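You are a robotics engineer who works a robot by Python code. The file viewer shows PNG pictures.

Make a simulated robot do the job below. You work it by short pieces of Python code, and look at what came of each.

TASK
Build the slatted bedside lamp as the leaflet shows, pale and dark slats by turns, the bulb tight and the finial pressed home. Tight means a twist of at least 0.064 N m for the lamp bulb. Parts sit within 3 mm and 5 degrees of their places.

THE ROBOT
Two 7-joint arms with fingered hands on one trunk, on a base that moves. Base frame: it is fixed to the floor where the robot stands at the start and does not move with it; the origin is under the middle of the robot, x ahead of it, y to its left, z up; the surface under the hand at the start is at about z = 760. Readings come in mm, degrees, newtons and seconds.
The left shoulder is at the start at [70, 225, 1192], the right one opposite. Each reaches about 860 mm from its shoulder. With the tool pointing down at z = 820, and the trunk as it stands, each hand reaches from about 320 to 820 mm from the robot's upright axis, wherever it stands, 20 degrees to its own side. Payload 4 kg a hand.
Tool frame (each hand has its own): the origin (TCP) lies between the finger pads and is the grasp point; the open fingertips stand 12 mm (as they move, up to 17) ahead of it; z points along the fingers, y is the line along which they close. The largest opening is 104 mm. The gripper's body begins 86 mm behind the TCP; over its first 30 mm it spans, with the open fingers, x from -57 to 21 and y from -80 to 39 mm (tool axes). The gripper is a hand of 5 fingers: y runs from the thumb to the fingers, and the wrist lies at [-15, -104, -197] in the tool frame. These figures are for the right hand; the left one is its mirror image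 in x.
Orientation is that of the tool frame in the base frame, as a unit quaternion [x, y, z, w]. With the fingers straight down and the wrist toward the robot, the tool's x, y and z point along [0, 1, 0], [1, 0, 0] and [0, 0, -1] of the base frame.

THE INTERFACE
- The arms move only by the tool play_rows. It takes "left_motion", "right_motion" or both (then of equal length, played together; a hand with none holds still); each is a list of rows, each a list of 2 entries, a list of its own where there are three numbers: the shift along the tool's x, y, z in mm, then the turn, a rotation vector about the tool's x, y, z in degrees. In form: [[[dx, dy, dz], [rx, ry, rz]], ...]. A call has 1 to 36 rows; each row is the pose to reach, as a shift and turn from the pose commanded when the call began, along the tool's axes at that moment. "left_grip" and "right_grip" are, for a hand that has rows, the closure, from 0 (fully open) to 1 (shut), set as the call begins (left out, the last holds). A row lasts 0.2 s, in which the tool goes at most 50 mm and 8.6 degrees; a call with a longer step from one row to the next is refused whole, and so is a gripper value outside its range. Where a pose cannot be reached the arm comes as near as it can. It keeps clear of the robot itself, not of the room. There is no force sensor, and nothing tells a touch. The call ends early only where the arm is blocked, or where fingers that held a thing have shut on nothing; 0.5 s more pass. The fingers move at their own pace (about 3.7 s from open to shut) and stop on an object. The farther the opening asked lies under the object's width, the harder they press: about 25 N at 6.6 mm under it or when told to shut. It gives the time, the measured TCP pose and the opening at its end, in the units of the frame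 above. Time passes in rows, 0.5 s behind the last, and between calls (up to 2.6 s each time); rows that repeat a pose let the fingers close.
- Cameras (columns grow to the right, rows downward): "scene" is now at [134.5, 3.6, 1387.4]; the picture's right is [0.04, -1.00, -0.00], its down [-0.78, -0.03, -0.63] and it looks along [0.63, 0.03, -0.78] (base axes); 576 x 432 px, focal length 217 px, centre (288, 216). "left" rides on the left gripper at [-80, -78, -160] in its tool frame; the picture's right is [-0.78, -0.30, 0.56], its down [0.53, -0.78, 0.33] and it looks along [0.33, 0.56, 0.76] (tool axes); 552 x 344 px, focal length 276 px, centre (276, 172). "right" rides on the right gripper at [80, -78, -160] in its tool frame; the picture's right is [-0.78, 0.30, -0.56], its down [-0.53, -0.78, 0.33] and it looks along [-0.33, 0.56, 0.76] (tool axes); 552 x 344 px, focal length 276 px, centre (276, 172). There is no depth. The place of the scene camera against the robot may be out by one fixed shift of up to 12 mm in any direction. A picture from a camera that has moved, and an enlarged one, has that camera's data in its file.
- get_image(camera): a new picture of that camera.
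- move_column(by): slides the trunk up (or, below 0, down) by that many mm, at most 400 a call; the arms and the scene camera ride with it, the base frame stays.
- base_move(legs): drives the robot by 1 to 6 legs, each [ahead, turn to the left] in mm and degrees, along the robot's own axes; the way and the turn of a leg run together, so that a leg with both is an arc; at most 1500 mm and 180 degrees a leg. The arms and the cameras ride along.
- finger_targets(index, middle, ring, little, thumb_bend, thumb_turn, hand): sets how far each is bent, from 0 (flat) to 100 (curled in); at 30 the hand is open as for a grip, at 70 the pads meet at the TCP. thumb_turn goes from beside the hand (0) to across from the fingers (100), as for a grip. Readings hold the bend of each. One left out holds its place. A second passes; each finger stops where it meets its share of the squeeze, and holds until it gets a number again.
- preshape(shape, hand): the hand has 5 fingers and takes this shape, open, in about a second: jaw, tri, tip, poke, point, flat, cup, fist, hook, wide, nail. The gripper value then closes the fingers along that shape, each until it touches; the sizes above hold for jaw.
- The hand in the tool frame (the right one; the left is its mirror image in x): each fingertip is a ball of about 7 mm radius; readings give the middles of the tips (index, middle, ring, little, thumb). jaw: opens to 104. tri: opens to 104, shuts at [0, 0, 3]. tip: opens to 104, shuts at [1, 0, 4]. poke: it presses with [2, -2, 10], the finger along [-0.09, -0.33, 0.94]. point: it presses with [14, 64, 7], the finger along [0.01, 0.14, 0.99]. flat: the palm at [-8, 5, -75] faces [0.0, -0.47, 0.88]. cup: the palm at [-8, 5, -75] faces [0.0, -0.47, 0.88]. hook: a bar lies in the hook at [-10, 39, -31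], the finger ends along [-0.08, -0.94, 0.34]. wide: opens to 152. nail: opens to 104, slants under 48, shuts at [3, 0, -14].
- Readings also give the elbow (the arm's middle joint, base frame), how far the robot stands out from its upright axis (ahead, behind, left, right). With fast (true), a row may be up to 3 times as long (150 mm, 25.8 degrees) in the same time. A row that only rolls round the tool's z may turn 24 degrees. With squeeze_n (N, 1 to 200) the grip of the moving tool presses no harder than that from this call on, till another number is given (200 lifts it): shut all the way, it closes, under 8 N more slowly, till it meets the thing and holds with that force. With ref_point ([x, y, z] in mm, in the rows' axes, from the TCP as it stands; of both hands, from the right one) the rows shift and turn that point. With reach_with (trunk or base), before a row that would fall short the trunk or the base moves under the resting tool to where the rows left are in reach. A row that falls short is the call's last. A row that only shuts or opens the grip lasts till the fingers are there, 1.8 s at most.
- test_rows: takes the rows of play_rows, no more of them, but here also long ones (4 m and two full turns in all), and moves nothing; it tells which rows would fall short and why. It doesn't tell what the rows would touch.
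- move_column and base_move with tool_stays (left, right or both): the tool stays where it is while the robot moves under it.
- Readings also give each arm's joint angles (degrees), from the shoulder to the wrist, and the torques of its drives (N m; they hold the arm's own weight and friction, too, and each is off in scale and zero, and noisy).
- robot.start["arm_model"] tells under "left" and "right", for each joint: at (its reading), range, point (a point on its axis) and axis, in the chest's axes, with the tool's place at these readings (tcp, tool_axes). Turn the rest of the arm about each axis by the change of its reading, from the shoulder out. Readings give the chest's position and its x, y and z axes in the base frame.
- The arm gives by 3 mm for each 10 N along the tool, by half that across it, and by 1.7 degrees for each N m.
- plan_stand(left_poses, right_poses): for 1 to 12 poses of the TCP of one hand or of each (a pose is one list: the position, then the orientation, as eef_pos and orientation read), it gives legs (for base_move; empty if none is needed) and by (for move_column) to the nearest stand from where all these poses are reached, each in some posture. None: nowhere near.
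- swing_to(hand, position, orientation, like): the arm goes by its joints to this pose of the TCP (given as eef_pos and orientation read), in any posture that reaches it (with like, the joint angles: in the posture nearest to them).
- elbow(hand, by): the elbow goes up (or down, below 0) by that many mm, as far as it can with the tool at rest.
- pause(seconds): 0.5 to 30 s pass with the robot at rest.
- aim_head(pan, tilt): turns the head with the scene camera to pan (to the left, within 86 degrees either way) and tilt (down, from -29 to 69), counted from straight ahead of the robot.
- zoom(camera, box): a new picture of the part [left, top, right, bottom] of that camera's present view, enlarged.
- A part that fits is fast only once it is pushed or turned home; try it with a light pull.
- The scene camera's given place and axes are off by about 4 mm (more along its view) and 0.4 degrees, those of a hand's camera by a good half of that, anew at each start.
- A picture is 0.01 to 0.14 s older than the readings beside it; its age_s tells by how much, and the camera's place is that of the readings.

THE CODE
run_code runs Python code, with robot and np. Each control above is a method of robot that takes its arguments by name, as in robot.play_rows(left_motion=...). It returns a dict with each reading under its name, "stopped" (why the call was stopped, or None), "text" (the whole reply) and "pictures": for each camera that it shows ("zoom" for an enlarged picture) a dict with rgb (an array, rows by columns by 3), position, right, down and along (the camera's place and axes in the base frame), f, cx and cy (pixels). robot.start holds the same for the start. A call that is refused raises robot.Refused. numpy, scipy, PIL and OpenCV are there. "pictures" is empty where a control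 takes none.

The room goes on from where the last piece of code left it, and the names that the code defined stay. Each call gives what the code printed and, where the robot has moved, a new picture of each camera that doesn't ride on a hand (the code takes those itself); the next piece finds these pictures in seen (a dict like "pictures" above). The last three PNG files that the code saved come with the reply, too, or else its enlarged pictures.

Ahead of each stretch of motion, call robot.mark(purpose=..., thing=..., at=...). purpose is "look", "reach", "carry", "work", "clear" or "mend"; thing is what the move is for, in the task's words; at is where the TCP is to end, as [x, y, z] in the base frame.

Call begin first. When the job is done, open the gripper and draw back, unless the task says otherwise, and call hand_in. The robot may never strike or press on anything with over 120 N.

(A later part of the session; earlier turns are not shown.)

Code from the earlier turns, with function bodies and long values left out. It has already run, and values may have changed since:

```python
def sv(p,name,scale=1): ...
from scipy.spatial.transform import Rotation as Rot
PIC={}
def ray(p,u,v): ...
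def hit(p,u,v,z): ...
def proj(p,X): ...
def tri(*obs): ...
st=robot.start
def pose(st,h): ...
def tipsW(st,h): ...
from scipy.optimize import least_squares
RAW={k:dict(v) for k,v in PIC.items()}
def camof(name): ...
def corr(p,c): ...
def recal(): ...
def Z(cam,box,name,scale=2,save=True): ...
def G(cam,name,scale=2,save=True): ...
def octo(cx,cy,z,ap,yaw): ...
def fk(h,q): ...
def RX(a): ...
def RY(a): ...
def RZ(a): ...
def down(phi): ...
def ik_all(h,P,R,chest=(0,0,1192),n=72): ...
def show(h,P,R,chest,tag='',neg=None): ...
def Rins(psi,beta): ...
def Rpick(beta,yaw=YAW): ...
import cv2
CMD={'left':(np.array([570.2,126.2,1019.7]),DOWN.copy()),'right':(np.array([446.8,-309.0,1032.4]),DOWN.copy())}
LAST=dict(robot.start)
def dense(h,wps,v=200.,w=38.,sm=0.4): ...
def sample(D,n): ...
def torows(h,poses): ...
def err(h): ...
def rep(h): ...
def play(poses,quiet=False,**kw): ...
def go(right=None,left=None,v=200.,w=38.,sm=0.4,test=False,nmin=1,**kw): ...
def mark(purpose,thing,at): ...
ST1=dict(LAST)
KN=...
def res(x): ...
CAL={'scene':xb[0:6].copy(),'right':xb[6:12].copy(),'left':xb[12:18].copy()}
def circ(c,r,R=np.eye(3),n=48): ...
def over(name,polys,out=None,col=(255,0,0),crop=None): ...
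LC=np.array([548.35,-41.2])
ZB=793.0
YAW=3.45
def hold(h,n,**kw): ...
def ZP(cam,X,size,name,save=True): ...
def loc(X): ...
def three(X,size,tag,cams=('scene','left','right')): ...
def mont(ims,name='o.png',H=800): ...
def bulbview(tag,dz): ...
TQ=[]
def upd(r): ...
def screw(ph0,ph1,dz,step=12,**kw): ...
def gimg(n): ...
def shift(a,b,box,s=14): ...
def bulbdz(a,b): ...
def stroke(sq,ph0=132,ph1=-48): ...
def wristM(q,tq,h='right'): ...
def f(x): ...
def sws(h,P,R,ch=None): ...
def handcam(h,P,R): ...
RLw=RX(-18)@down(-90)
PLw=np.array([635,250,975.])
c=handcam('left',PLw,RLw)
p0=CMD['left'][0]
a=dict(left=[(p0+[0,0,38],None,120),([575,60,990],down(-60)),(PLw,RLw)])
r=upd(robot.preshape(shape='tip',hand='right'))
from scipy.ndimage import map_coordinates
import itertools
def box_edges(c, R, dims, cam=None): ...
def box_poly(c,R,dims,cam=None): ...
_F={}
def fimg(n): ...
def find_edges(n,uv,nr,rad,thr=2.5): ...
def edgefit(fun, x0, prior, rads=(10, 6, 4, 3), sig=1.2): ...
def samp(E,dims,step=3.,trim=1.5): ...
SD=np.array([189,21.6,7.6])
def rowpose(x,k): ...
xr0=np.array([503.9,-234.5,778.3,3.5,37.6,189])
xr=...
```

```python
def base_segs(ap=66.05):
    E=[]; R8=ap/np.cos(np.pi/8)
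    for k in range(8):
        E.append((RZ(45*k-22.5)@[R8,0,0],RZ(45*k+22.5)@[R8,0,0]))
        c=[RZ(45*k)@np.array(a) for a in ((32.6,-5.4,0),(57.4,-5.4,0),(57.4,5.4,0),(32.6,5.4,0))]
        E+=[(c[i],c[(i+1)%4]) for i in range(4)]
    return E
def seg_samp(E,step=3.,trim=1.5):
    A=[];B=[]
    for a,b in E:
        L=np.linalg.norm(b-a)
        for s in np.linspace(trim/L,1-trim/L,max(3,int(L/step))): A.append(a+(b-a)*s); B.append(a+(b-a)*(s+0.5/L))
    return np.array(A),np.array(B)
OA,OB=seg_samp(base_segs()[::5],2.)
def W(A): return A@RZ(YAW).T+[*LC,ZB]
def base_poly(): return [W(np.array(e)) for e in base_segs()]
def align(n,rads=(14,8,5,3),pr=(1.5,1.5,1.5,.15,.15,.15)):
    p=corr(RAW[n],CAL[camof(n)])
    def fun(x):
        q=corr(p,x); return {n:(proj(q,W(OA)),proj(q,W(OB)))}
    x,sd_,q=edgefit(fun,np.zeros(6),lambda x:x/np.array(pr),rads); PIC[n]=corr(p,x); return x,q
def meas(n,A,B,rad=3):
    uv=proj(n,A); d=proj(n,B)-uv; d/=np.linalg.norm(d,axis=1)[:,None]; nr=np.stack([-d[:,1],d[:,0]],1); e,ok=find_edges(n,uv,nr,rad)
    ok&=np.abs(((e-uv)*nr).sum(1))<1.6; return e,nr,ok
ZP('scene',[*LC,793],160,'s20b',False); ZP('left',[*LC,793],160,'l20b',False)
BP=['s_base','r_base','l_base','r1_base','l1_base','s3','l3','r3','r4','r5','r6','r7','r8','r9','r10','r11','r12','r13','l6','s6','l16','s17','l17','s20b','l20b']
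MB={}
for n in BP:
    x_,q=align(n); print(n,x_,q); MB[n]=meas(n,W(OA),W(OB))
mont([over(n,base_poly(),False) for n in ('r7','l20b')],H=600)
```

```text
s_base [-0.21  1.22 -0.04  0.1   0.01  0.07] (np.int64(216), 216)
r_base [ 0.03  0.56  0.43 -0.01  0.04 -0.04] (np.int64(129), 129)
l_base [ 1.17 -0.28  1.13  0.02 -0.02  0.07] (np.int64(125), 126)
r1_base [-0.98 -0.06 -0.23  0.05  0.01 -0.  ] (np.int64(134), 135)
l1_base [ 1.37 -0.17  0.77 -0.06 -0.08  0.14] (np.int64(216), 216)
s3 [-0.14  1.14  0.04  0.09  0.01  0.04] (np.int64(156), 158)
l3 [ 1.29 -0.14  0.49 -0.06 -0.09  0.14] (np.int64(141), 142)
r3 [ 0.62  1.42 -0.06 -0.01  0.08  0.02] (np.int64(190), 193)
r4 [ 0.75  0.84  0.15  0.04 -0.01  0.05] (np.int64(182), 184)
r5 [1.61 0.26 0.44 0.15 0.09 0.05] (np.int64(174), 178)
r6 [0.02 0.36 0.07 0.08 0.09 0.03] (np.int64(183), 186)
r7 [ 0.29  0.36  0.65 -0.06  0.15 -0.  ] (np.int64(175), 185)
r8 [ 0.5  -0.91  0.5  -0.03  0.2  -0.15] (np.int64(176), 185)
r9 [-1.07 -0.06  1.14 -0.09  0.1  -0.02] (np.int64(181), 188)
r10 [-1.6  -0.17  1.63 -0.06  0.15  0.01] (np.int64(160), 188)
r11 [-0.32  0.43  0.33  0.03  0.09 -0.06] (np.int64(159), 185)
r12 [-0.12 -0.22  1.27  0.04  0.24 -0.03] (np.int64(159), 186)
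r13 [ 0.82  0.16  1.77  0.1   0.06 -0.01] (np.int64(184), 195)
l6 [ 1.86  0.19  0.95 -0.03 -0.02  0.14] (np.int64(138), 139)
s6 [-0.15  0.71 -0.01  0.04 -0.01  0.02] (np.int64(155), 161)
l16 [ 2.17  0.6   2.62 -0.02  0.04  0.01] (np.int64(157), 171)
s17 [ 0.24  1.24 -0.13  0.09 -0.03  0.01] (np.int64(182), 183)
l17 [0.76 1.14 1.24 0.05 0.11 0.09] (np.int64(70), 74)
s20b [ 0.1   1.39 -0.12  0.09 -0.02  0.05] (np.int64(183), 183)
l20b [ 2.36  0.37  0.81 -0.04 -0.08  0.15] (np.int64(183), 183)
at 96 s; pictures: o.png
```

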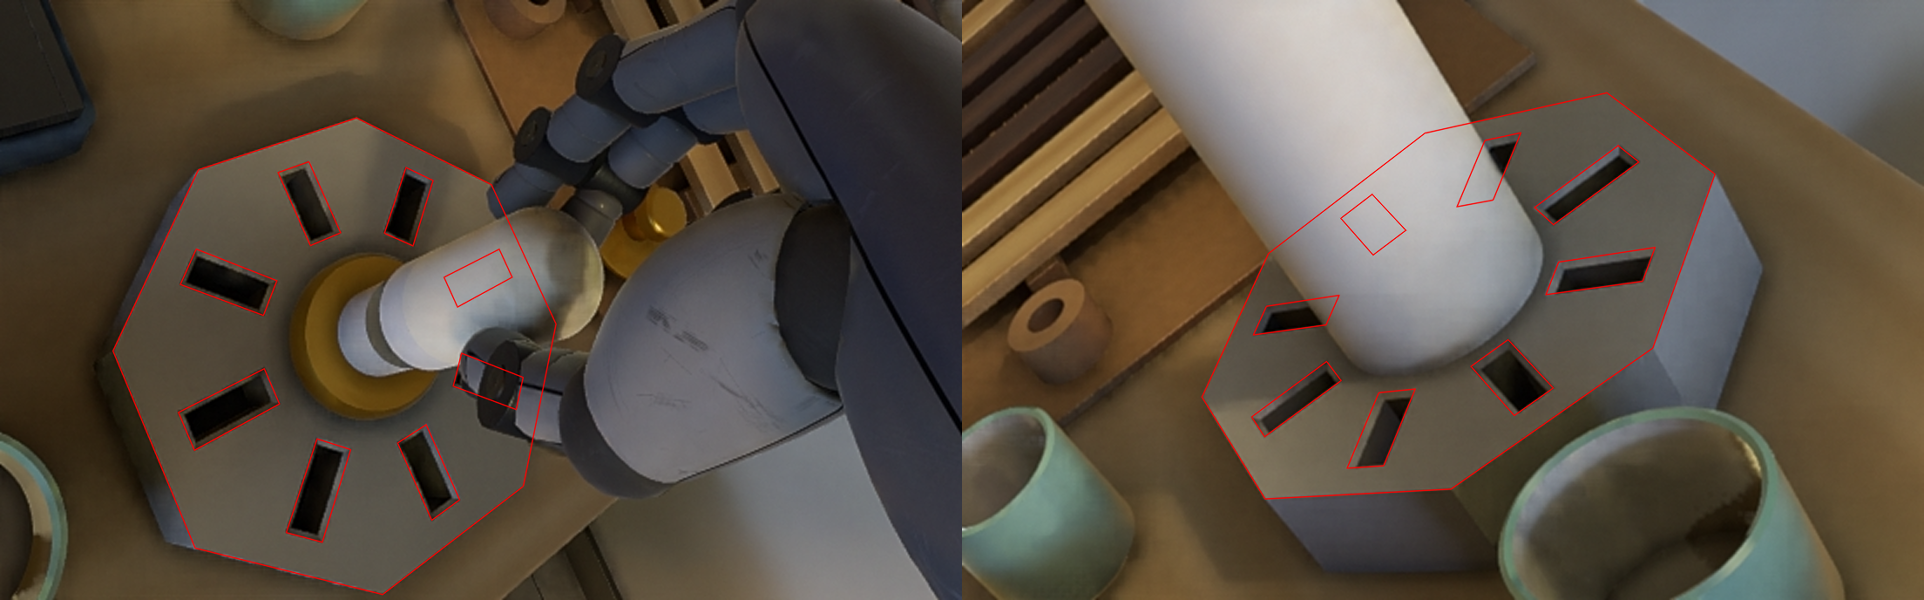

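```python
MS={}; SMP={}
xr1=np.array([503.9,-234.6,780.5,3.6,37.4,187.5])
def rowpts(x,n,j,dims=None):
    h=np.array([x[5],SD[1],SD[2]] if dims is None else dims)/2
    return np.vstack([rowpose(x,k)[0]+(SMP[n][k][j]*h)@RZ(x[3]).T for k in SMP[n]])
for n,ks in (('s_slats',range(8)),('r_slats',range(7)),('r20z',range(3)),('r20',range(8)),('s20',range(1,8)),('l1_base',range(1)),('r_base',range(2)),('r1',range(2))):
    recal(); SMP[n]={k:samp(box_edges(*rowpose(xr1,k),SD,PIC[n]['position']),SD,8) for k in ks}
    xx,_,q=edgefit(lambda x:{n:(proj(n,rowpts(x,n,0)),proj(n,rowpts(x,n,1)))},xr1,lambda x:(x-xr1)/[2,2,2,.5,.5,2],rads=(8,5,3,3)); print(n,xx,q)
    MS[n]=meas(n,rowpts(xx,n,0),rowpts(xx,n,1))
grp={'s_base':'s0','s_slats':'s0','s_rh':'s0','s_lh':'s0','r_base':'r0','r_slats':'r0','r20z':'r20','r1_base':'r1','s20b':'s20'}
alln=sorted(set(MB)|set(MS)|{k[0] for k in KN}); gs=sorted({grp.get(n,n) for n in alln if 'own' not in n})
KN2=KN+[('r20z',678,174,tipsW(LAST,'right')[0]),('r20',481,628,tipsW(LAST,'right')[4])]
def unpack(x): return dict(scene=x[0:6],right=x[6:12],left=x[12:18]),x[18:23],x[23:31],x[31:34],x[34:].reshape(-1,6)
def res(x,fsig=1e-5):
    c,b,xr,fs,nz=unpack(x); r=[]; P={};P0={}
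    for n in alln:
        cam=camof(n); f_=RAW[n]['f']*(1+fs[['scene','right','left'].index(cam)])
        P0[n]=dict(corr(RAW[n],c[cam]),f=f_); P[n]=P0[n] if 'own' in n else dict(corr(RAW[n],c[cam]+nz[gs.index(grp.get(n,n))]),f=f_)
    A=(OA*b[3]/66.05)@RZ(b[4]).T+b[:3]
    for n,(e,nr,ok) in MB.items(): r.append(((proj(P[n],A[ok])-e[ok])*nr[ok]).sum(1)/3.)
    for n,(e,nr,ok) in MS.items(): r.append(((proj(P[n],rowpts(xr,n,0,xr[5:8])[ok])-e[ok])*nr[ok]).sum(1)/4.)
    for n,u_,v_,Wp in KN2:
        pp=P0[n] if n[0]=='r' or 'own' in n else P[n]; d=np.linalg.norm(Wp-pp['position']); r.append((proj(pp,Wp)-[u_,v_])/(pp['f']*2/d*1.0))
    r+=[c['scene']/[7,7,9,.4,.4,.4],c['right']/[2,2,3,.25,.25,.25],c['left']/[2,2,3,.25,.25,.25],(nz/[.6,.6,.6,.1,.1,.1]).ravel(),fs/fsig]
    return np.concatenate(r)
x0=np.r_[CAL['scene'],CAL['right'],CAL['left'],LC,ZB,66.05,YAW,xr1,21.6,7.6,0,0,0,np.zeros(6*len(gs))]
SOL={}
for fsig in (1e-5,0.01):
    s=least_squares(res,x0,args=(fsig,),x_scale='jac',max_nfev=12); sd=np.sqrt(np.diag(np.linalg.inv(s.jac.T@s.jac))); SOL[fsig]=s.x
    print(fsig,s.cost,len(s.fun)); print(s.x[:18].reshape(3,6)); print(s.x[18:31]); print(sd[18:31]); print(s.x[31:34]*100,sd[31:34]*100); print('r20',unpack(s.x)[4][gs.index('r20')])
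```

```text
s_slats [ 508.96 -238.24  770.87    3.83   38.09  191.  ] (np.int64(708), 739)
r_slats [ 503.28 -233.82  779.68    3.68   37.51  188.58] (np.int64(594), 635)
r20z [ 504.48 -236.67  778.16    3.83   37.94  191.28] (np.int64(203), 209)
r20 [ 504.44 -236.76  778.41    3.86   37.81  191.03] (np.int64(679), 725)
s20 [ 507.16 -237.1   773.3     3.81   37.9   190.07] (np.int64(516), 558)
l1_base [ 503.15 -234.46  780.78    3.88   37.4   189.45] (np.int64(86), 87)
r_base [ 503.15 -233.9   782.46    3.79   37.39  186.8 ] (np.int64(116), 119)
r1 [ 504.86 -235.35  779.68    3.66   37.06  188.41] (np.int64(62), 74)
1e-05 131.01935394810377 7293
[[ 3.74  6.71  9.11  0.57  0.08 -0.06]
 [-1.82 -0.96 -3.19  0.06  0.28 -0.09]
 [-1.79 -0.57  3.53 -0.1  -0.14  0.19]]
[ 548.31  -40.95  793.71   66.11    3.49  503.37 -234.46  780.25    3.78   37.52  188.92   21.4     7.15]
[0.2  0.19 0.4  0.06 0.08 0.29 0.28 0.49 0.07 0.05 0.24 0.12 0.2 ]
[ 0. -0.  0.] [0. 0. 0.]
r20 [-0.36  1.33 -0.14 -0.06  0.02  0.02]
0.01 130.03626992661756 7293
[[ 3.3   6.78  8.01  0.58  0.12 -0.05]
 [-1.86 -0.92 -2.61  0.06  0.3  -0.08]
 [-1.88 -0.4   2.85 -0.06 -0.12  0.19]]
[ 548.32  -40.96  793.83   66.06    3.48  503.34 -234.32  780.37    3.77   37.51  188.86   21.41    7.13]
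[0.2  0.19 0.42 0.08 0.08 0.31 0.3  0.5  0.08 0.06 0.25 0.12 0.2 ]
[ 0.22 -0.22  0.27] [0.32 0.22 0.35]
r20 [-0.35  1.33 -0.19 -0.07  0.01  0.02]
at 96 s; pictures: none, as the robot has not moved
```

```python
xs=SOL[1e-5]; CAL={'scene':xs[0:6].copy(),'right':xs[6:12].copy(),'left':xs[12:18].copy()}; recal()
LC=np.array([548.3,-40.95]); ZB=793.7; YAW=3.52
ROW=np.array([503.8,-235.3,779.0,3.78,37.7,190.]); SD=np.array([190,21.6,7.3]); BETA=55
PINCH=np.array([0.3,0,3.2]); GD=10.
def slatpinch(k): return ROW[:3]+RZ(ROW[3])@[GD,-ROW[4]*k,0]
RP=Rpick(BETA,ROW[3])
def pickpose(k,dz=0,dy=0): return slatpinch(k)+RZ(ROW[3])@[0,dy,dz]-RP@PINCH
mark('reach','pale slat',pickpose(0))
go(right=[(pickpose(0,16,2),RP)],nmin=11,right_grip=0.73); print(LAST['right_fingertips'])
def rowcheck(k,ks,tag,showit=True):
    n='r'+tag; ZP('right',slatpinch(k)+[25,-10,0],100,n,False)
    SMP[n]={j:samp(box_edges(*rowpose(ROW,j),SD,PIC[n]['position']),SD,3) for j in ks}
    xx,_,q=edgefit(lambda x:{n:(proj(n,rowpts(x,n,0)),proj(n,rowpts(x,n,1)))},ROW,lambda x:(x-ROW)/[3,3,.01,1,.2,.01],rads=(16,10,5,3))
    p,R=campose('right',n); T=p+np.array(LAST['right_fingertips'])@R.T
    o=xx[:3]+RZ(xx[3])@[0,-xx[4]*k,0]; L=(T-o)@RZ(xx[3])
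    print('row',xx,q,'\n index',L[0],'thumb',L[4],'pose-cmd',p-CMD['right'][0])
    pol=[e for j in ks for e in box_poly(*rowpose(xx,j),SD,PIC[n]['position'])]
    for t in (T[0],T[4]):
        v=t-PIC[n]['position']; pol+=[circ(t,7,Rot.align_vectors([v],[[0,0,1]])[0].as_matrix()),circ([*t[:2],ROW[2]+4],7)]
    if showit: over(n,pol,'o.png')
    return L
def campose(h,n):
    # tool pose from the camera data (more digits than the quaternion)
    p=RAW[n]; M=np.array([p['right'],p['down'],p['along']]).T; R=M@CM[h].T; U,_,Vt=np.linalg.svd(R); R=U@Vt
    return np.array(LAST[h+'_eef_pos'],float),R
CM={}
for h,lst in (('right',[('r_base',st),('r1_base',ST1),('r20',TQ[-2])]),('left',[('l_base',st),('l1_base',ST1),('l20b',TQ[-2])])):
    CM[h]=Rot.from_matrix([pose(s_,h)[1].as_matrix().T@np.array([RAW[n][a] for a in ('right','down','along')]).T for n,s_ in lst]).mean().as_matrix(); print(CM[h].T.round(4).tolist())
L=rowcheck(0,[0,1],'21')
```

```text
right t 99.7 pos [511.8, -232.9, 797.3] err [ 0.23 -0.12 -0.15] [-0.04 -0.06  0.17] w 23.4 
  q [9.6, 21.0, -39.8, 98.9, -27.0, -91.0, 136.8] elbow [136.9, -332.6, 954.7] chest 1261.6 out 407.0 
  tq [9.58, 2.16, 2.38, 5.21, -1.11, 0.07, 0.08]
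[[1.4, 21.8, 4.3], [-8.4, -4.1, -47.3], [-24.9, -6.9, -54.9], [-36.5, -7.7, -61.3], [0.0, -20.3, 3.3]]
[[-0.776, 0.2961, -0.5569], [-0.5351, -0.7765, 0.3327], [-0.3339, 0.5562, 0.761]]
[[-0.7758, -0.2969, 0.5567], [0.5357, -0.7762, 0.3325], [0.3334, 0.5562, 0.7613]]
row [ 504.19 -235.64  779.      3.83   37.71  190.  ] (np.int64(175), 182) 
 index [ 11.41 -19.57  15.61] thumb [ 9.66 22.53 15.58] pose-cmd [ 0.23 -0.12 -0.15]
at 100 s; pictures: scene, o.png
```

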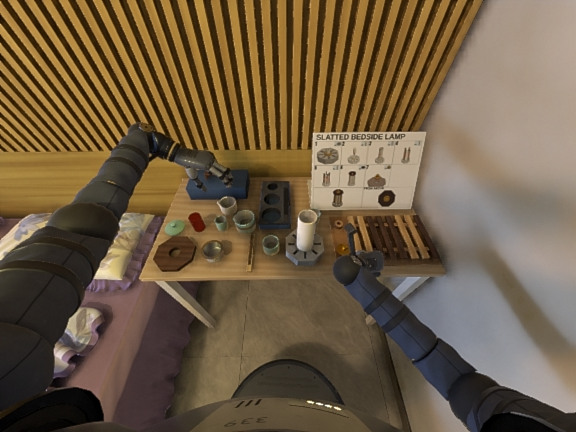

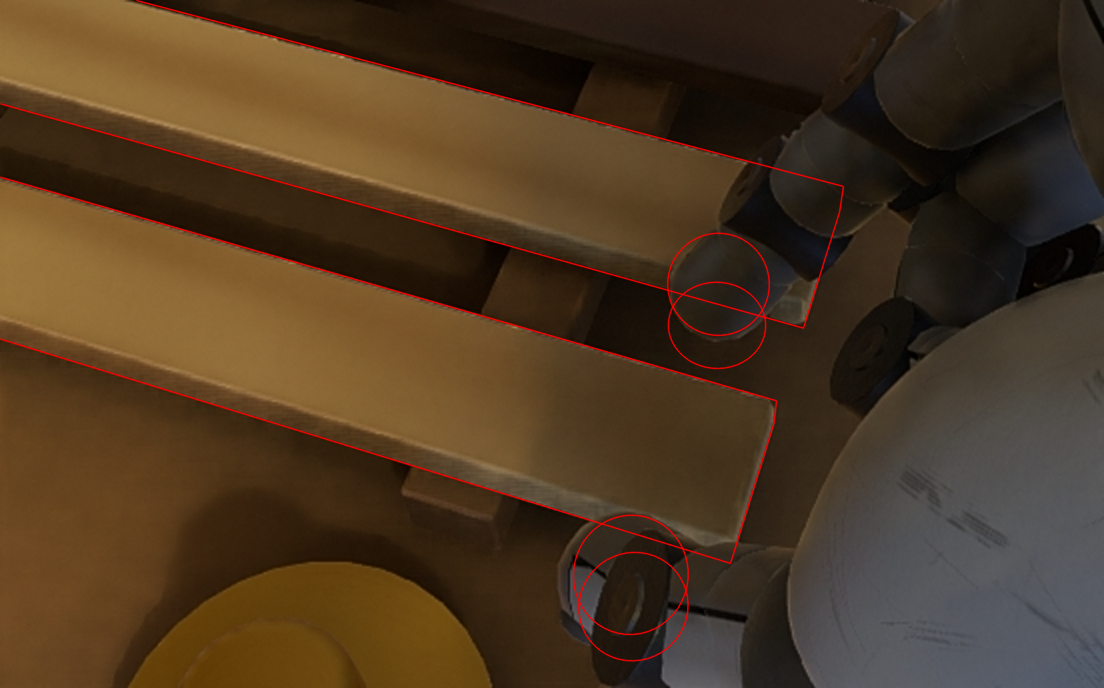

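```python
GD=8.5
mark('reach','pale slat',pickpose(0))
go(right=[(pickpose(0,8,2),RP),(pickpose(0,0,1.5),RP)],v=40)
play({'right':[(pickpose(0,0,0.3),RP)]*3},right_grip=1.0,squeeze_n=15); print(LAST['right_fingertips'])
L=rowcheck(0,[0,1],'22')
```

```text
right t 100.9 pos [509.2, -231.0, 781.3] err [-0.91  2.38 -0.15] [-0.04 -0.06  0.17] w 23.4 
  q [9.0, 20.4, -40.0, 96.2, -27.8, -88.8, 138.3] elbow [134.2, -328.7, 951.4] chest 1261.6 out 404.0 
  tq [9.17, 2.2, 2.1, 5.11, -1.15, 0.06, 0.08]
right t 102.0 pos [509.8, -234.8, 782.2] err [-0.39 -0.22  0.75] [-0.04 -0.06  0.17] w 15.4 
  q [8.9, 20.6, -39.9, 96.3, -27.7, -88.6, 138.3] elbow [130.8, -329.6, 951.8] chest 1261.6 out 406.0 
  tq [9.86, 2.44, 2.2, 5.19, -1.12, -0.02, 0.06]
[[2.4, 14.4, 3.8], [-8.9, -3.0, -51.3], [-25.2, -7.7, -58.6], [-35.2, -8.1, -64.5], [0.3, -16.2, 3.0]]
row [ 503.47 -237.9   779.      5.36   38.35  190.  ] (np.int64(95), 157) 
 index [ 10.35 -12.01   1.47] thumb [ 8.99 18.64  0.91] pose-cmd [-0.39 -0.22  0.75]
at 102 s; pictures: scene, o.png
```

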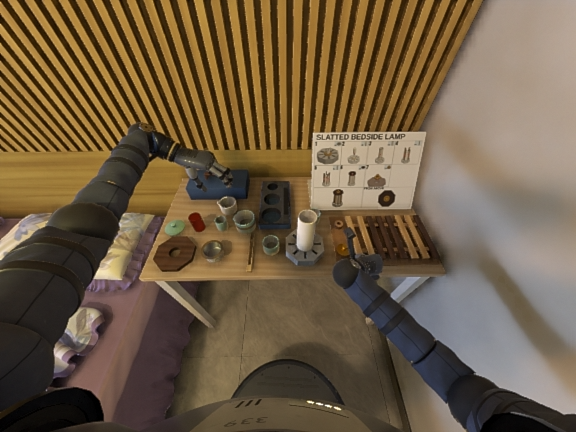

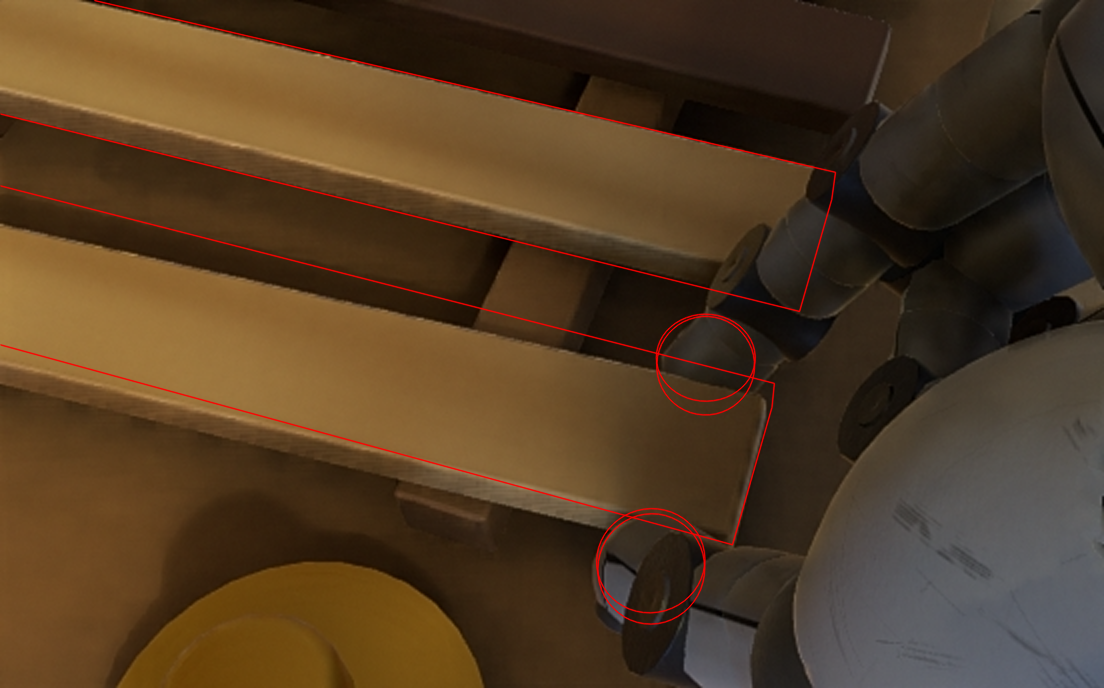

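```python
P=CMD['right'][0]+[0,0,60]
mark('carry','pale slat',P)
go(right=[(P,None)],v=120); print(LAST['right_fingertips'])
three(P+[90,0,0],220,'23')
c=slatpinch(0)+[0,0,60]+RZ(ROW[3])@[95-GD,0,0]
pol=box_poly(c,RZ(ROW[3]),SD)
over('r23',pol,'a.png'); mont([over('s23',pol,False),over('l23',pol,False)],H=650)
```

```text
right t 103.3 pos [509.1, -233.4, 843.3] err [-1.09  1.18  1.85] [-0.02  0.2   0.06] w 15.3 
  q [10.4, 22.0, -38.0, 106.4, -25.6, -97.0, 131.9] elbow [143.8, -336.9, 958.8] chest 1262.0 out 411.0 
  tq [10.22, 2.38, 2.36, 5.03, -1.17, 0.04, 0.05]
[[2.4, 14.4, 3.8], [-8.6, -2.2, -58.8], [-24.5, -4.2, -64.8], [-36.6, -6.1, -71.2], [0.3, -16.2, 3.0]]
at 103 s; pictures: scene, a.png, o.png
```

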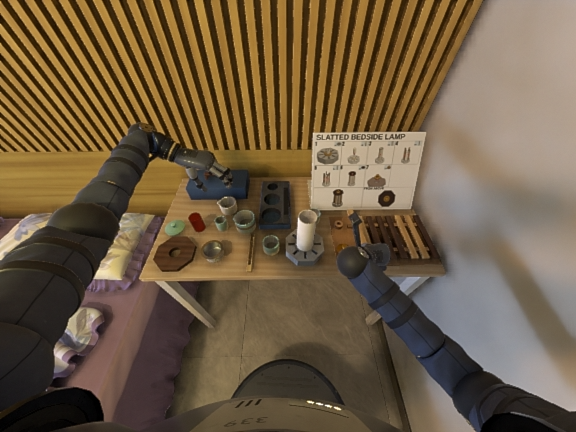

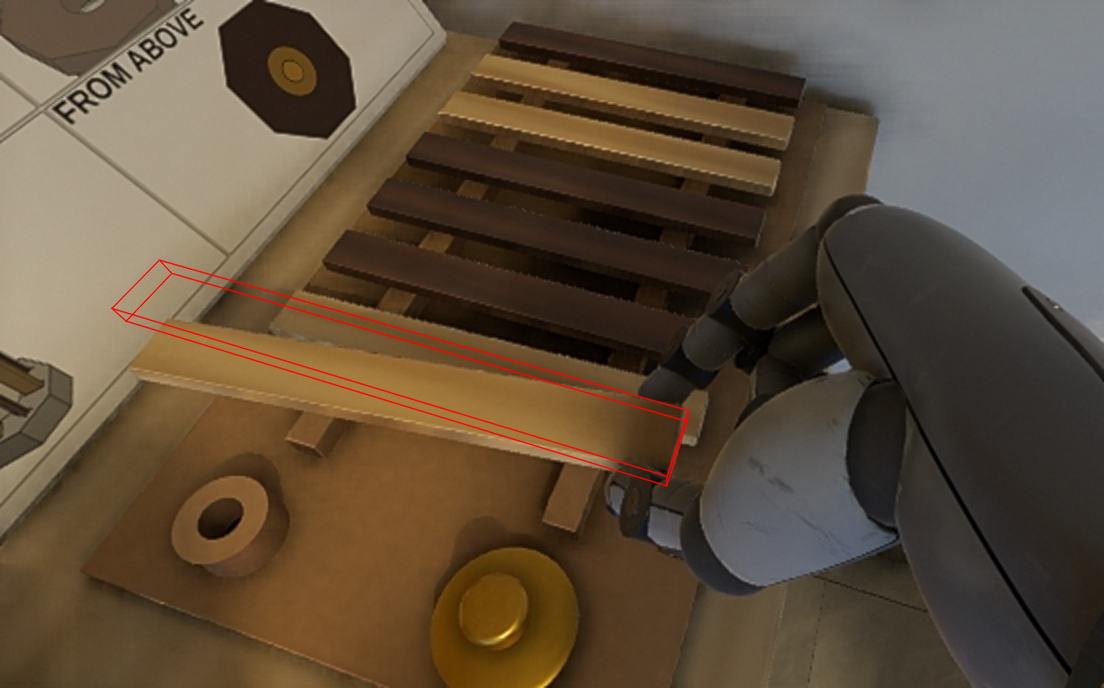

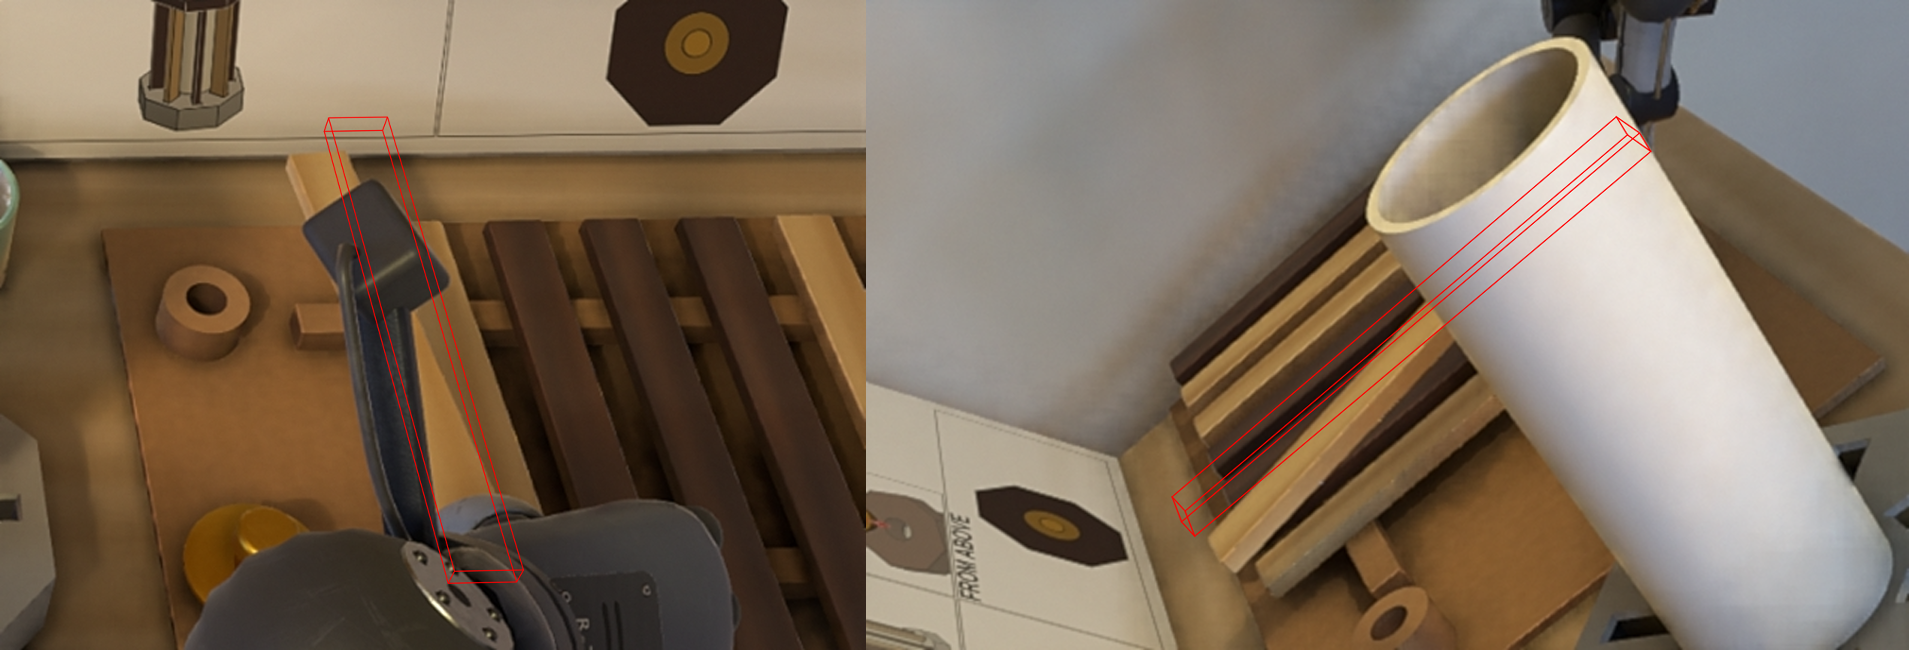

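```python
def slat_poly(o,R,n=None): return box_poly(o+R@[95,0,0],R,SD,None if n is None else PIC[n]['position'])
def slatfit(pics,o0,R0,nsig,rads=(14,9,5,3,3),pr=(2,2,2,4,4,4),vis=None):
    SM={}
    for n in pics:
        A,B=samp(box_edges(o0+R0@[95,0,0],R0,SD,PIC[n]['position']),SD,3); A=A*SD/2+[95,0,0]; B=B*SD/2+[95,0,0]
        if vis is not None:
            m=vis(n,o0+A@R0.T); A=A[m];B=B[m]
        if len(A): SM[n]=(A,B)
    gs=sorted({n[0] for n in SM})
    def ps(x): return o0+R0@x[:3],R0@Rot.from_rotvec(np.radians(x[3:6])).as_matrix()
    def fun(x):
        o,R=ps(x); out={}
        for n in SM:
            i=gs.index(n[0]); d=x[6+3*i:9+3*i]; out[n]=tuple(proj(n,o+d+a@R.T) for a in SM[n])
        return out
    sg=np.r_[pr,np.repeat([nsig[g] for g in gs],3)]
    x,sd_,q=edgefit(fun,np.zeros(6+3*len(gs)),lambda x:x/sg,rads)
    print('fit',x[:6],'sd',sd_[:6],'n',gs,x[6:],[int(a) for a in q]); return ps(x)
print(tri(('r23',153,344),('s23',425,204)))
o0=slatpinch(0)+[0,0,61]-RZ(ROW[3])@[GD,0,0]; R0=RZ(7.3)@RY(5)
o,R=slatfit(['r23','s23','l23'],o0,R0,dict(r=0.01,s=1,l=1),rads=(20,12,6,3,3))
def inhand(o,R,n):
    p,Rh=campose('right',n); return Rh.T@(o-p),Rh.T@R
IH=inhand(o,R,'r23'); print(o,Rot.from_matrix(R).as_euler('ZYX',degrees=True),IH[0])
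mont([over(n,slat_poly(o,R,n),False) for n in ('r23','l23')],H=600)
```

```text
(array([ 696.08, -213.71,  818.45]), [0.9, 0.9])
fit [ 1.58 -1.01 -0.58 -1.34  1.12  0.16] sd [0.11 0.18 0.35 0.31 0.08 0.05] n ['l', 'r', 's'] [-1.62 -2.17  3.28  0.    0.   -0.   -0.7  -0.33  0.83] [369, 403]
[ 505.44 -236.11  839.29] [ 7.44  6.13 -1.33] [-5.44  2.47  1.09]
at 103 s; pictures: o.png
```

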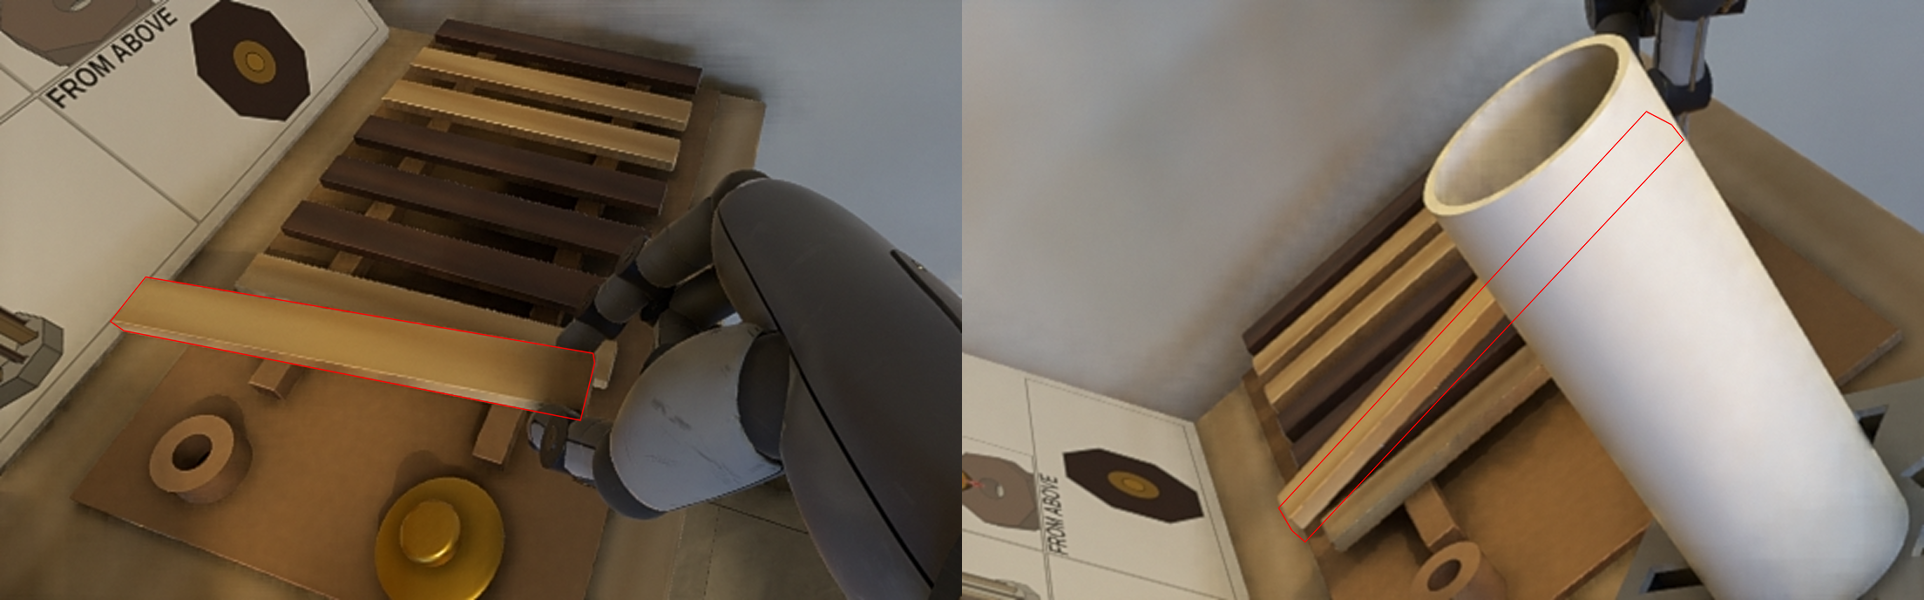

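```python
def slotc(th,r=45.): return LC+r*np.array([np.cos(np.radians(th+YAW)),np.sin(np.radians(th+YAW))])
def slatR(psi):
    e1=np.array([0,0,-1.]); e2=-RZ(psi)@[0,1,0]; return np.array([e1,e2,np.cross(e1,e2)]).T
def psi_of(th): return YAW+(th%180)-90
def handfor(xy,zbot,psi,IH_=None):
    ih=IH if IH_ is None else IH_; Rh=slatR(psi)@ih[1].T; return np.r_[xy,zbot+190]-Rh@ih[0],Rh
OBST=[('lamp',LC,30,945),('base',LC,72,794),('finial',[543.5,-181.5],26,798),('cupA',[683,-79],28,815),('cupB',[551,84],36,815),('holder',[656,-175],16,781)]
PLACED=[]
def wall_y(x): return -563+(x-70)*0.058
def clearance(poses,held=True):
    out={}
    for i,(p,R) in enumerate(poses):
        X=[np.c_[p+np.array([[80,-78,-160],[0,20,3],[0,-20,3],[5,30,-45],[0,-45,-60],[-15,0,-90],[-15,-104,-197],[-40,25,-55]])@R.T,[32,8,8,13,20,42,55,15]]]
        if held: X.append(np.c_[p+(IH[0]+np.linspace(0,190,20)[:,None]*IH[1][:,0])@R.T,np.full(20,0.)])
        X=np.vstack(X); D={}
        for nm,c,r_,zt in OBST+[('slat%d'%t,slotc(t),11,962) for t in PLACED]:
            a=np.linalg.norm(X[:,:2]-c,axis=1)-r_; b=X[:,2]-zt; D[nm]=(np.where((a<0)&(b<0),np.maximum(a,b),np.hypot(np.maximum(a,0),np.maximum(b,0)))-X[:,3]).min()
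        D['wall']=(X[:,1]-wall_y(X[:,0])-X[:,3]).min()
        D['leaf']=((738-0.066*(X[:,1]+68)+0.52*(X[:,2]-760)-X[:,0])*0.88-X[:,3]).min()
        if i>2: D['rack']=(X[:,2]-783-X[:,3]).min()
        for k,v in D.items():
            if k not in out or v<out[k][0]: out[k]=(round(float(v)),i)
    return out
def carry_wps(th,first=[]):
    psi=psi_of(th); w=list(first)
    if th in (180,135,90):
        w.append(handfor([490,-165],830,min(psi,-75)))
        if th==180: w.append(handfor(slotc(195,75),815,psi))
        else:
            w.append(handfor(slotc(195,100),835,-75+(psi+75)*0.45))
            if th==90: w.append(handfor(slotc(145,98),838,-75+(psi+75)*0.8)); w.append(handfor(slotc(98,75),830,psi))
            else: w.append(handfor(slotc(150,98),835,psi-8)); w.append(handfor(slotc(136,75),820,psi))
    elif th==225: w+=[handfor([500,-185],830,-70),handfor(slotc(227,85),815,psi)]
    elif th==270: w+=[handfor([530,-200],830,-65),handfor(slotc(270,85),815,psi)]
    elif th==315: w+=[handfor([540,-200],830,-60),handfor(slotc(313,88),822,psi)]
    elif th==0: w+=[handfor([570,-190],835,-80),handfor(slotc(345,75),830,psi)]
    elif th==45: w+=[handfor([580,-185],838,-75),handfor(slotc(335,100),840,-65),handfor(slotc(20,98),838,-50),handfor(slotc(44,78),822,psi)]
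    w.append((*handfor(slotc(th),ZB+9,psi),100)); w.append((*handfor(slotc(th),ZB+6,psi),50))
    return w
TH=180; wp=carry_wps(TH,[(CMD['right'][0]+[0,0,30],None)]); ps=go(right=wp,test=True)['right']; print(clearance(ps)); print(ps[-1][0]); sws('right',*ps[-1])
```

```text
23 right hand would fall short: row 20, 21, 22 (row 20: the arm would meet the robot's body; short by 8.0 mm and 0.0 degrees; another posture of the arm reaches the last pose; with reach_with the robot looks for a place from which the rows are in reach)
right fingertips at the last pose, as now bent (base frame): [[516.0, -40.0, 983.0], [495.0, -1.0, 1032.0], [491.0, -7.0, 1048.0], [489.0, -10.0, 1061.0], [485.0, -42.0, 984.0]]
{'lamp': (15, 22), 'base': (6, 22), 'finial': (19, 13), 'cupA': (49, 6), 'cupB': (100, 22), 'holder': (41, 6), 'wall': (260, 0), 'leaf': (77, 0), 'rack': (17, 22)}
[501.   -39.39 986.17]
   0.0 3 [  20.  -20.  -42.   93.  -63. -102.    2.] [ 190. -102.  980.]
   15.0 3 [  28.  -12.  -51.   93.  -51. -112.    9.] [ 232. -140.  987.]
   105.0 0 [  88.   -3. -113.   93.   47. -115.   78.] [ 398. -190. 1241.]
   120.0 9 [  97.   -8. -123.   93.   59. -106.   85.] [ 393. -164. 1291.]
at 103 s; pictures: scene
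```

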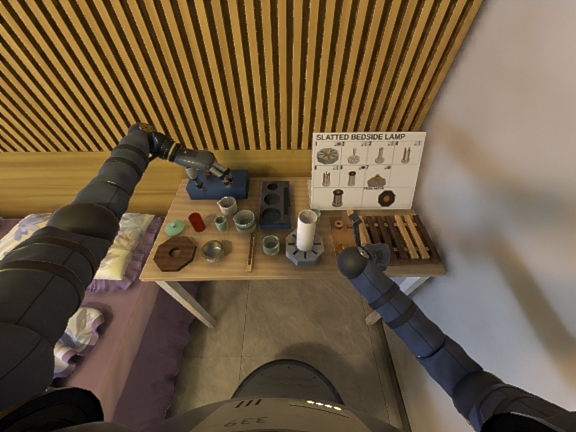

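```python
def ranges(h,P,R,ch,m=3):
    o=[t for t in ik_all(h,P,R,ch,72) if t[2][5]<0 and t[1]>=m and -30<=t[0]<=130]
    if not o: return 'none'
    s=[t[0] for t in o]; seg=np.split(np.array(s),np.where(np.diff(s)>5.1)[0]+1)
    return ' '.join('%d..%d'%(a[0],a[-1]) for a in seg)
for ch in ((0,0,1262),(0,0,1320),(0,0,1380),(0,0,1440)):
    print(ch)
    for th,psi in [(t,psi_of(t)) for t in range(0,360,45)]+[(180,93.5),(0,93.5)]:
        print('  ',th,round(psi),'|',ranges('right',*handfor(slotc(th),830,psi),ch),'|',ranges('right',*handfor(slotc(th),772,psi),ch))
    print('  pick',[ranges('right',pickpose(k),RP,ch) for k in (1,4,7)],'left',ranges('left',*CMD['left'],ch))
```

```text
(0, 0, 1262)
   0 -86 | 10..35 90..130 | 10..130
   45 -41 | -10..130 | -10..130
   90 4 | -15..130 | -20..130
   135 49 | -5..105 | -15..105
   180 -86 | 5..10 115..130 | 0..15 110..130
   225 -41 | -15..130 | -20..130
   270 4 | -20..125 | -20..125
   315 49 | 0..105 | -10..105
   180 94 | 50..100 | 50..90
   0 94 | none | none
  pick ['-25..75 110..130', '-30..95 125..130', '-30..110'] left -20..105
(0, 0, 1320)
   0 -86 | 10..130 | 5..130
   45 -41 | -10..130 | -15..130
   90 4 | -20..130 | -20..130
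   135 49 | -15..105 | -25..105 130..130
   180 -86 | 0..15 110..130 | -5..30 100..130
   225 -41 | -20..130 | -25..130
   270 4 | -20..125 | -25..130
   315 49 | -10..105 | -20..100
   180 94 | 50..90 | 45..65
   0 94 | none | none
  pick ['-30..70 110..130', '-30..90 125..130', '-30..105'] left -30..105
(0, 0, 1380)
   0 -86 | 5..130 | 5..130
   45 -41 | -15..130 | -20..130
   90 4 | -20..130 | -25..130
   135 49 | -25..105 130..130 | -30..100 130..130
   180 -86 | -5..30 100..130 | -10..130
   225 -41 | -25..130 | -30..125
   270 4 | -25..130 | -25..130
   315 49 | -20..100 | -30..100
   180 94 | 45..60 | none
   0 94 | none | none
  pick ['-30..65 105..130', '-30..85 120..130', '-30..100'] left none
(0, 0, 1440)
   0 -86 | 10..130 | 20..110
   45 -41 | -20..130 | -20..125
   90 4 | -25..130 | -25..130
   135 49 | -30..100 130..130 | -30..95 130..130
   180 -86 | -10..130 | -10..125
   225 -41 | -30..125 | -30..120
   270 4 | -25..130 | -25..130
   315 49 | -30..100 | -20..80
   180 94 | none | none
   0 94 | none | none
  pick ['-30..55 105..130', '-30..70 120..130', '-30..80 130..130'] left none
at 103 s; pictures: none, as the robot has not moved
```

```python
mark('carry','pale slat',handfor(slotc(TH),ZB+6,psi_of(TH))[0])
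r=upd(robot.move_column(by=115)); print(r['stopped'])
for h in CMD: CMD[h]=(CMD[h][0]+[0,0,115],CMD[h][1]); rep(h)
CH=(0,0,1377)
p,Rh=CMD['right']; three(p+[90,0,0],220,'24',('right','scene'))
p,Rh=campose('right','r24')
o,R=slatfit(['r24','s24'],p+Rh@IH[0],Rh@IH[1],dict(r=0.01,s=1,l=1),rads=(20,12,6,3,3)); IH=inhand(o,R,'r24'); print(Rot.from_matrix(R).as_euler('ZYX',degrees=True),IH[0])
mont([over(n,slat_poly(o,R,n),False) for n in ('r24','s24')],H=600)
wp=carry_wps(TH); ps=go(right=wp,test=True)['right']; print(clearance(ps))
```

```text
None
left t 105.3 pos [636.4, 249.0, 1089.4] err [ 1.4 -1.  -0.6] [ 0.17  0.11 -0.02] w 72.9 
  q [62.5, 26.8, -32.1, 34.5, 95.1, -95.6, -92.3] elbow [341.9, 364.4, 1254.3] chest 1377.3 out 412.0 
  tq [19.16, 2.74, 3.93, 5.27, 1.12, -0.18, 0.13]
right t 105.3 pos [508.9, -233.5, 956.2] err [-1.29  1.08 -0.25] [-0.05  0.05  0.17] w 15.1 
  q [10.5, 22.1, -38.4, 106.2, -25.4, -97.0, 132.2] elbow [140.1, -338.1, 1075.2] chest 1377.3 out 412.0 
  tq [10.35, 3.4, 2.76, 5.55, -1.06, 0.01, 0.04]
fit [-2.49 -3.17  3.5   5.65  0.4   1.03] sd [0.16 0.31 0.69 0.72 0.18 0.11] n ['r', 's'] [-0.   -0.    0.    0.4   0.95 -0.12] [119, 177]
[8.37 6.55 4.36] [-4.81  5.68 -3.13]
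22 every row is in reach
right fingertips at the last pose, as now bent (base frame): [[513.0, -44.0, 984.0], [487.0, -5.0, 1030.0], [485.0, -12.0, 1047.0], [482.0, -16.0, 1059.0], [482.0, -46.0, 980.0]]
{'lamp': (15, 21), 'base': (6, 21), 'finial': (34, 13), 'cupA': (73, 7), 'cupB': (100, 21), 'holder': (90, 8), 'wall': (261, 0), 'leaf': (129, 1), 'rack': (17, 21)}
at 105 s; pictures: scene, o.png
```

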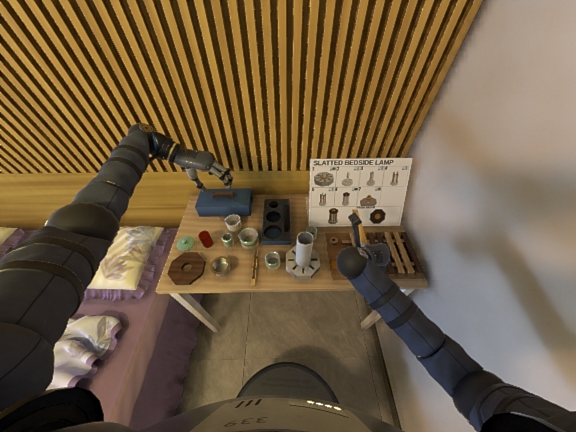

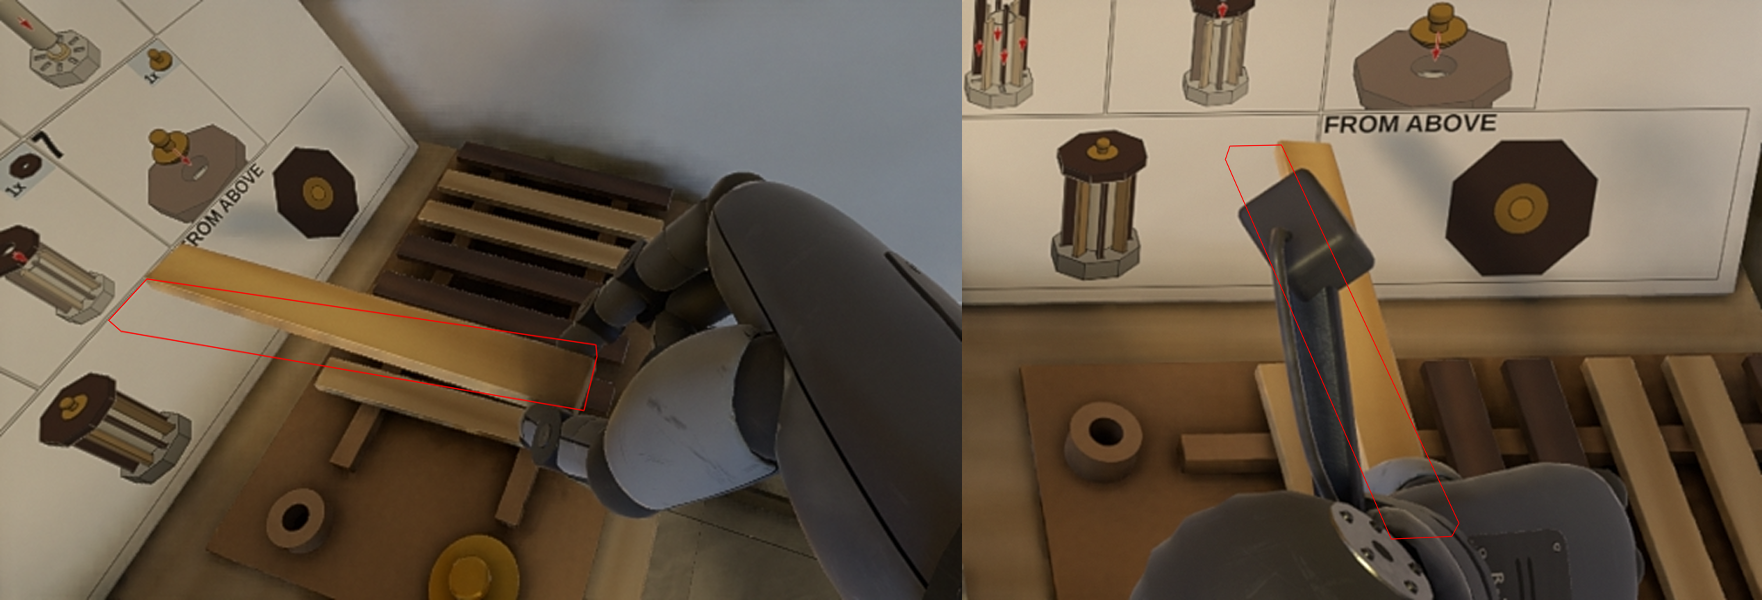

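```python
print(LAST['right_fingertips'],LAST['right_bend'])
def gradimg(n):
    im=fimg(n); return cv2.Sobel(im,cv2.CV_32F,1,0)/8,cv2.Sobel(im,cv2.CV_32F,0,1)/8
def coarse(pics,o0,R0,rng=10,st_=0.5,vis=None,piv=8.):
    # search the slat's direction about the pinch
    a=np.arange(-rng,rng+.01,st_); g=np.array([(0,i,j) for i in a for j in a]); Rs=R0@Rot.from_rotvec(np.radians(g)).as_matrix(); c=o0+R0[:,0]*piv; sc=np.zeros(len(g))
    for n in pics:
        A,B=samp(box_edges(o0+R0@[95,0,0],R0,SD,PIC[n]['position']),SD,3); A=A*SD/2+[95-piv,0,0]; B=B*SD/2+[95-piv,0,0]
        if vis is not None:
            m=vis(n,c+A@R0.T); A=A[m];B=B[m]
        if not len(A): continue
        uv=proj(n,c+np.einsum('kij,nj->kni',Rs,A)); d=proj(n,c+np.einsum('kij,nj->kni',Rs,B))-uv; d/=np.linalg.norm(d,axis=2)[...,None]; uv=uv/PIC[n]['scale']-0.5
        gx,gy=gradimg(n); T=[cv2.GaussianBlur(t.sum(2),(0,0),1.2) for t in (gx*gx,gx*gy,gy*gy)]
        Tq=[map_coordinates(t,[uv[...,1],uv[...,0]],order=1,cval=0) for t in T]
        e=np.sqrt(np.maximum(Tq[0]*d[...,1]**2-2*Tq[1]*d[...,0]*d[...,1]+Tq[2]*d[...,0]**2,0)); f_=np.sqrt(np.maximum(Tq[0]*d[...,0]**2+2*Tq[1]*d[...,0]*d[...,1]+Tq[2]*d[...,1]**2,0))
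        sc+=np.tanh(np.maximum(e-2*f_,0)/5).sum(1)
    k=sc.argmax(); print('coarse',g[k],round(sc[k])); return c-Rs[k][:,0]*piv,Rs[k]
p,Rh=CMD['right']; three(p+[90,0,0],220,'25',('right','scene'))
p,Rh=campose('right','r25')
R0=RZ(4)@RY(6); o0=p+Rh@[0.8,0,3.5]-R0[:,0]*8
o,R=coarse(['r25','s25'],o0,R0); o,R=slatfit(['r25','s25'],o,R,dict(r=0.01,s=1,l=1),rads=(10,6,3,3)); IH=inhand(o,R,'r25'); print(Rot.from_matrix(R).as_euler('ZYX',degrees=True),IH[0])
ZP('right',p,60,'r25z',False)
mont([over(n,slat_poly(o,R,n),False) for n in ('r25','r25z')],H=600)
```

```text
[[0.0, 14.9, 3.8], [-7.9, -1.5, -59.4], [-24.6, -4.1, -66.9], [-36.6, -6.1, -71.2], [2.8, -16.2, 3.2]] [63.0, 100.0, 100.0, 100.0, 64.0, 100.0]
coarse [ 0.  0. -4.] 214
fit [ 0.29 -2.7  -1.32  3.91 -0.03  1.03] sd [0.14 0.23 0.5  0.69 0.12 0.06] n ['r', 's'] [-0.   -0.   -0.    0.52  0.59  0.51] [267, 298]
[1.01 5.92 3.6 ] [-6.01  2.19 -0.66]
at 105 s; pictures: o.png
```

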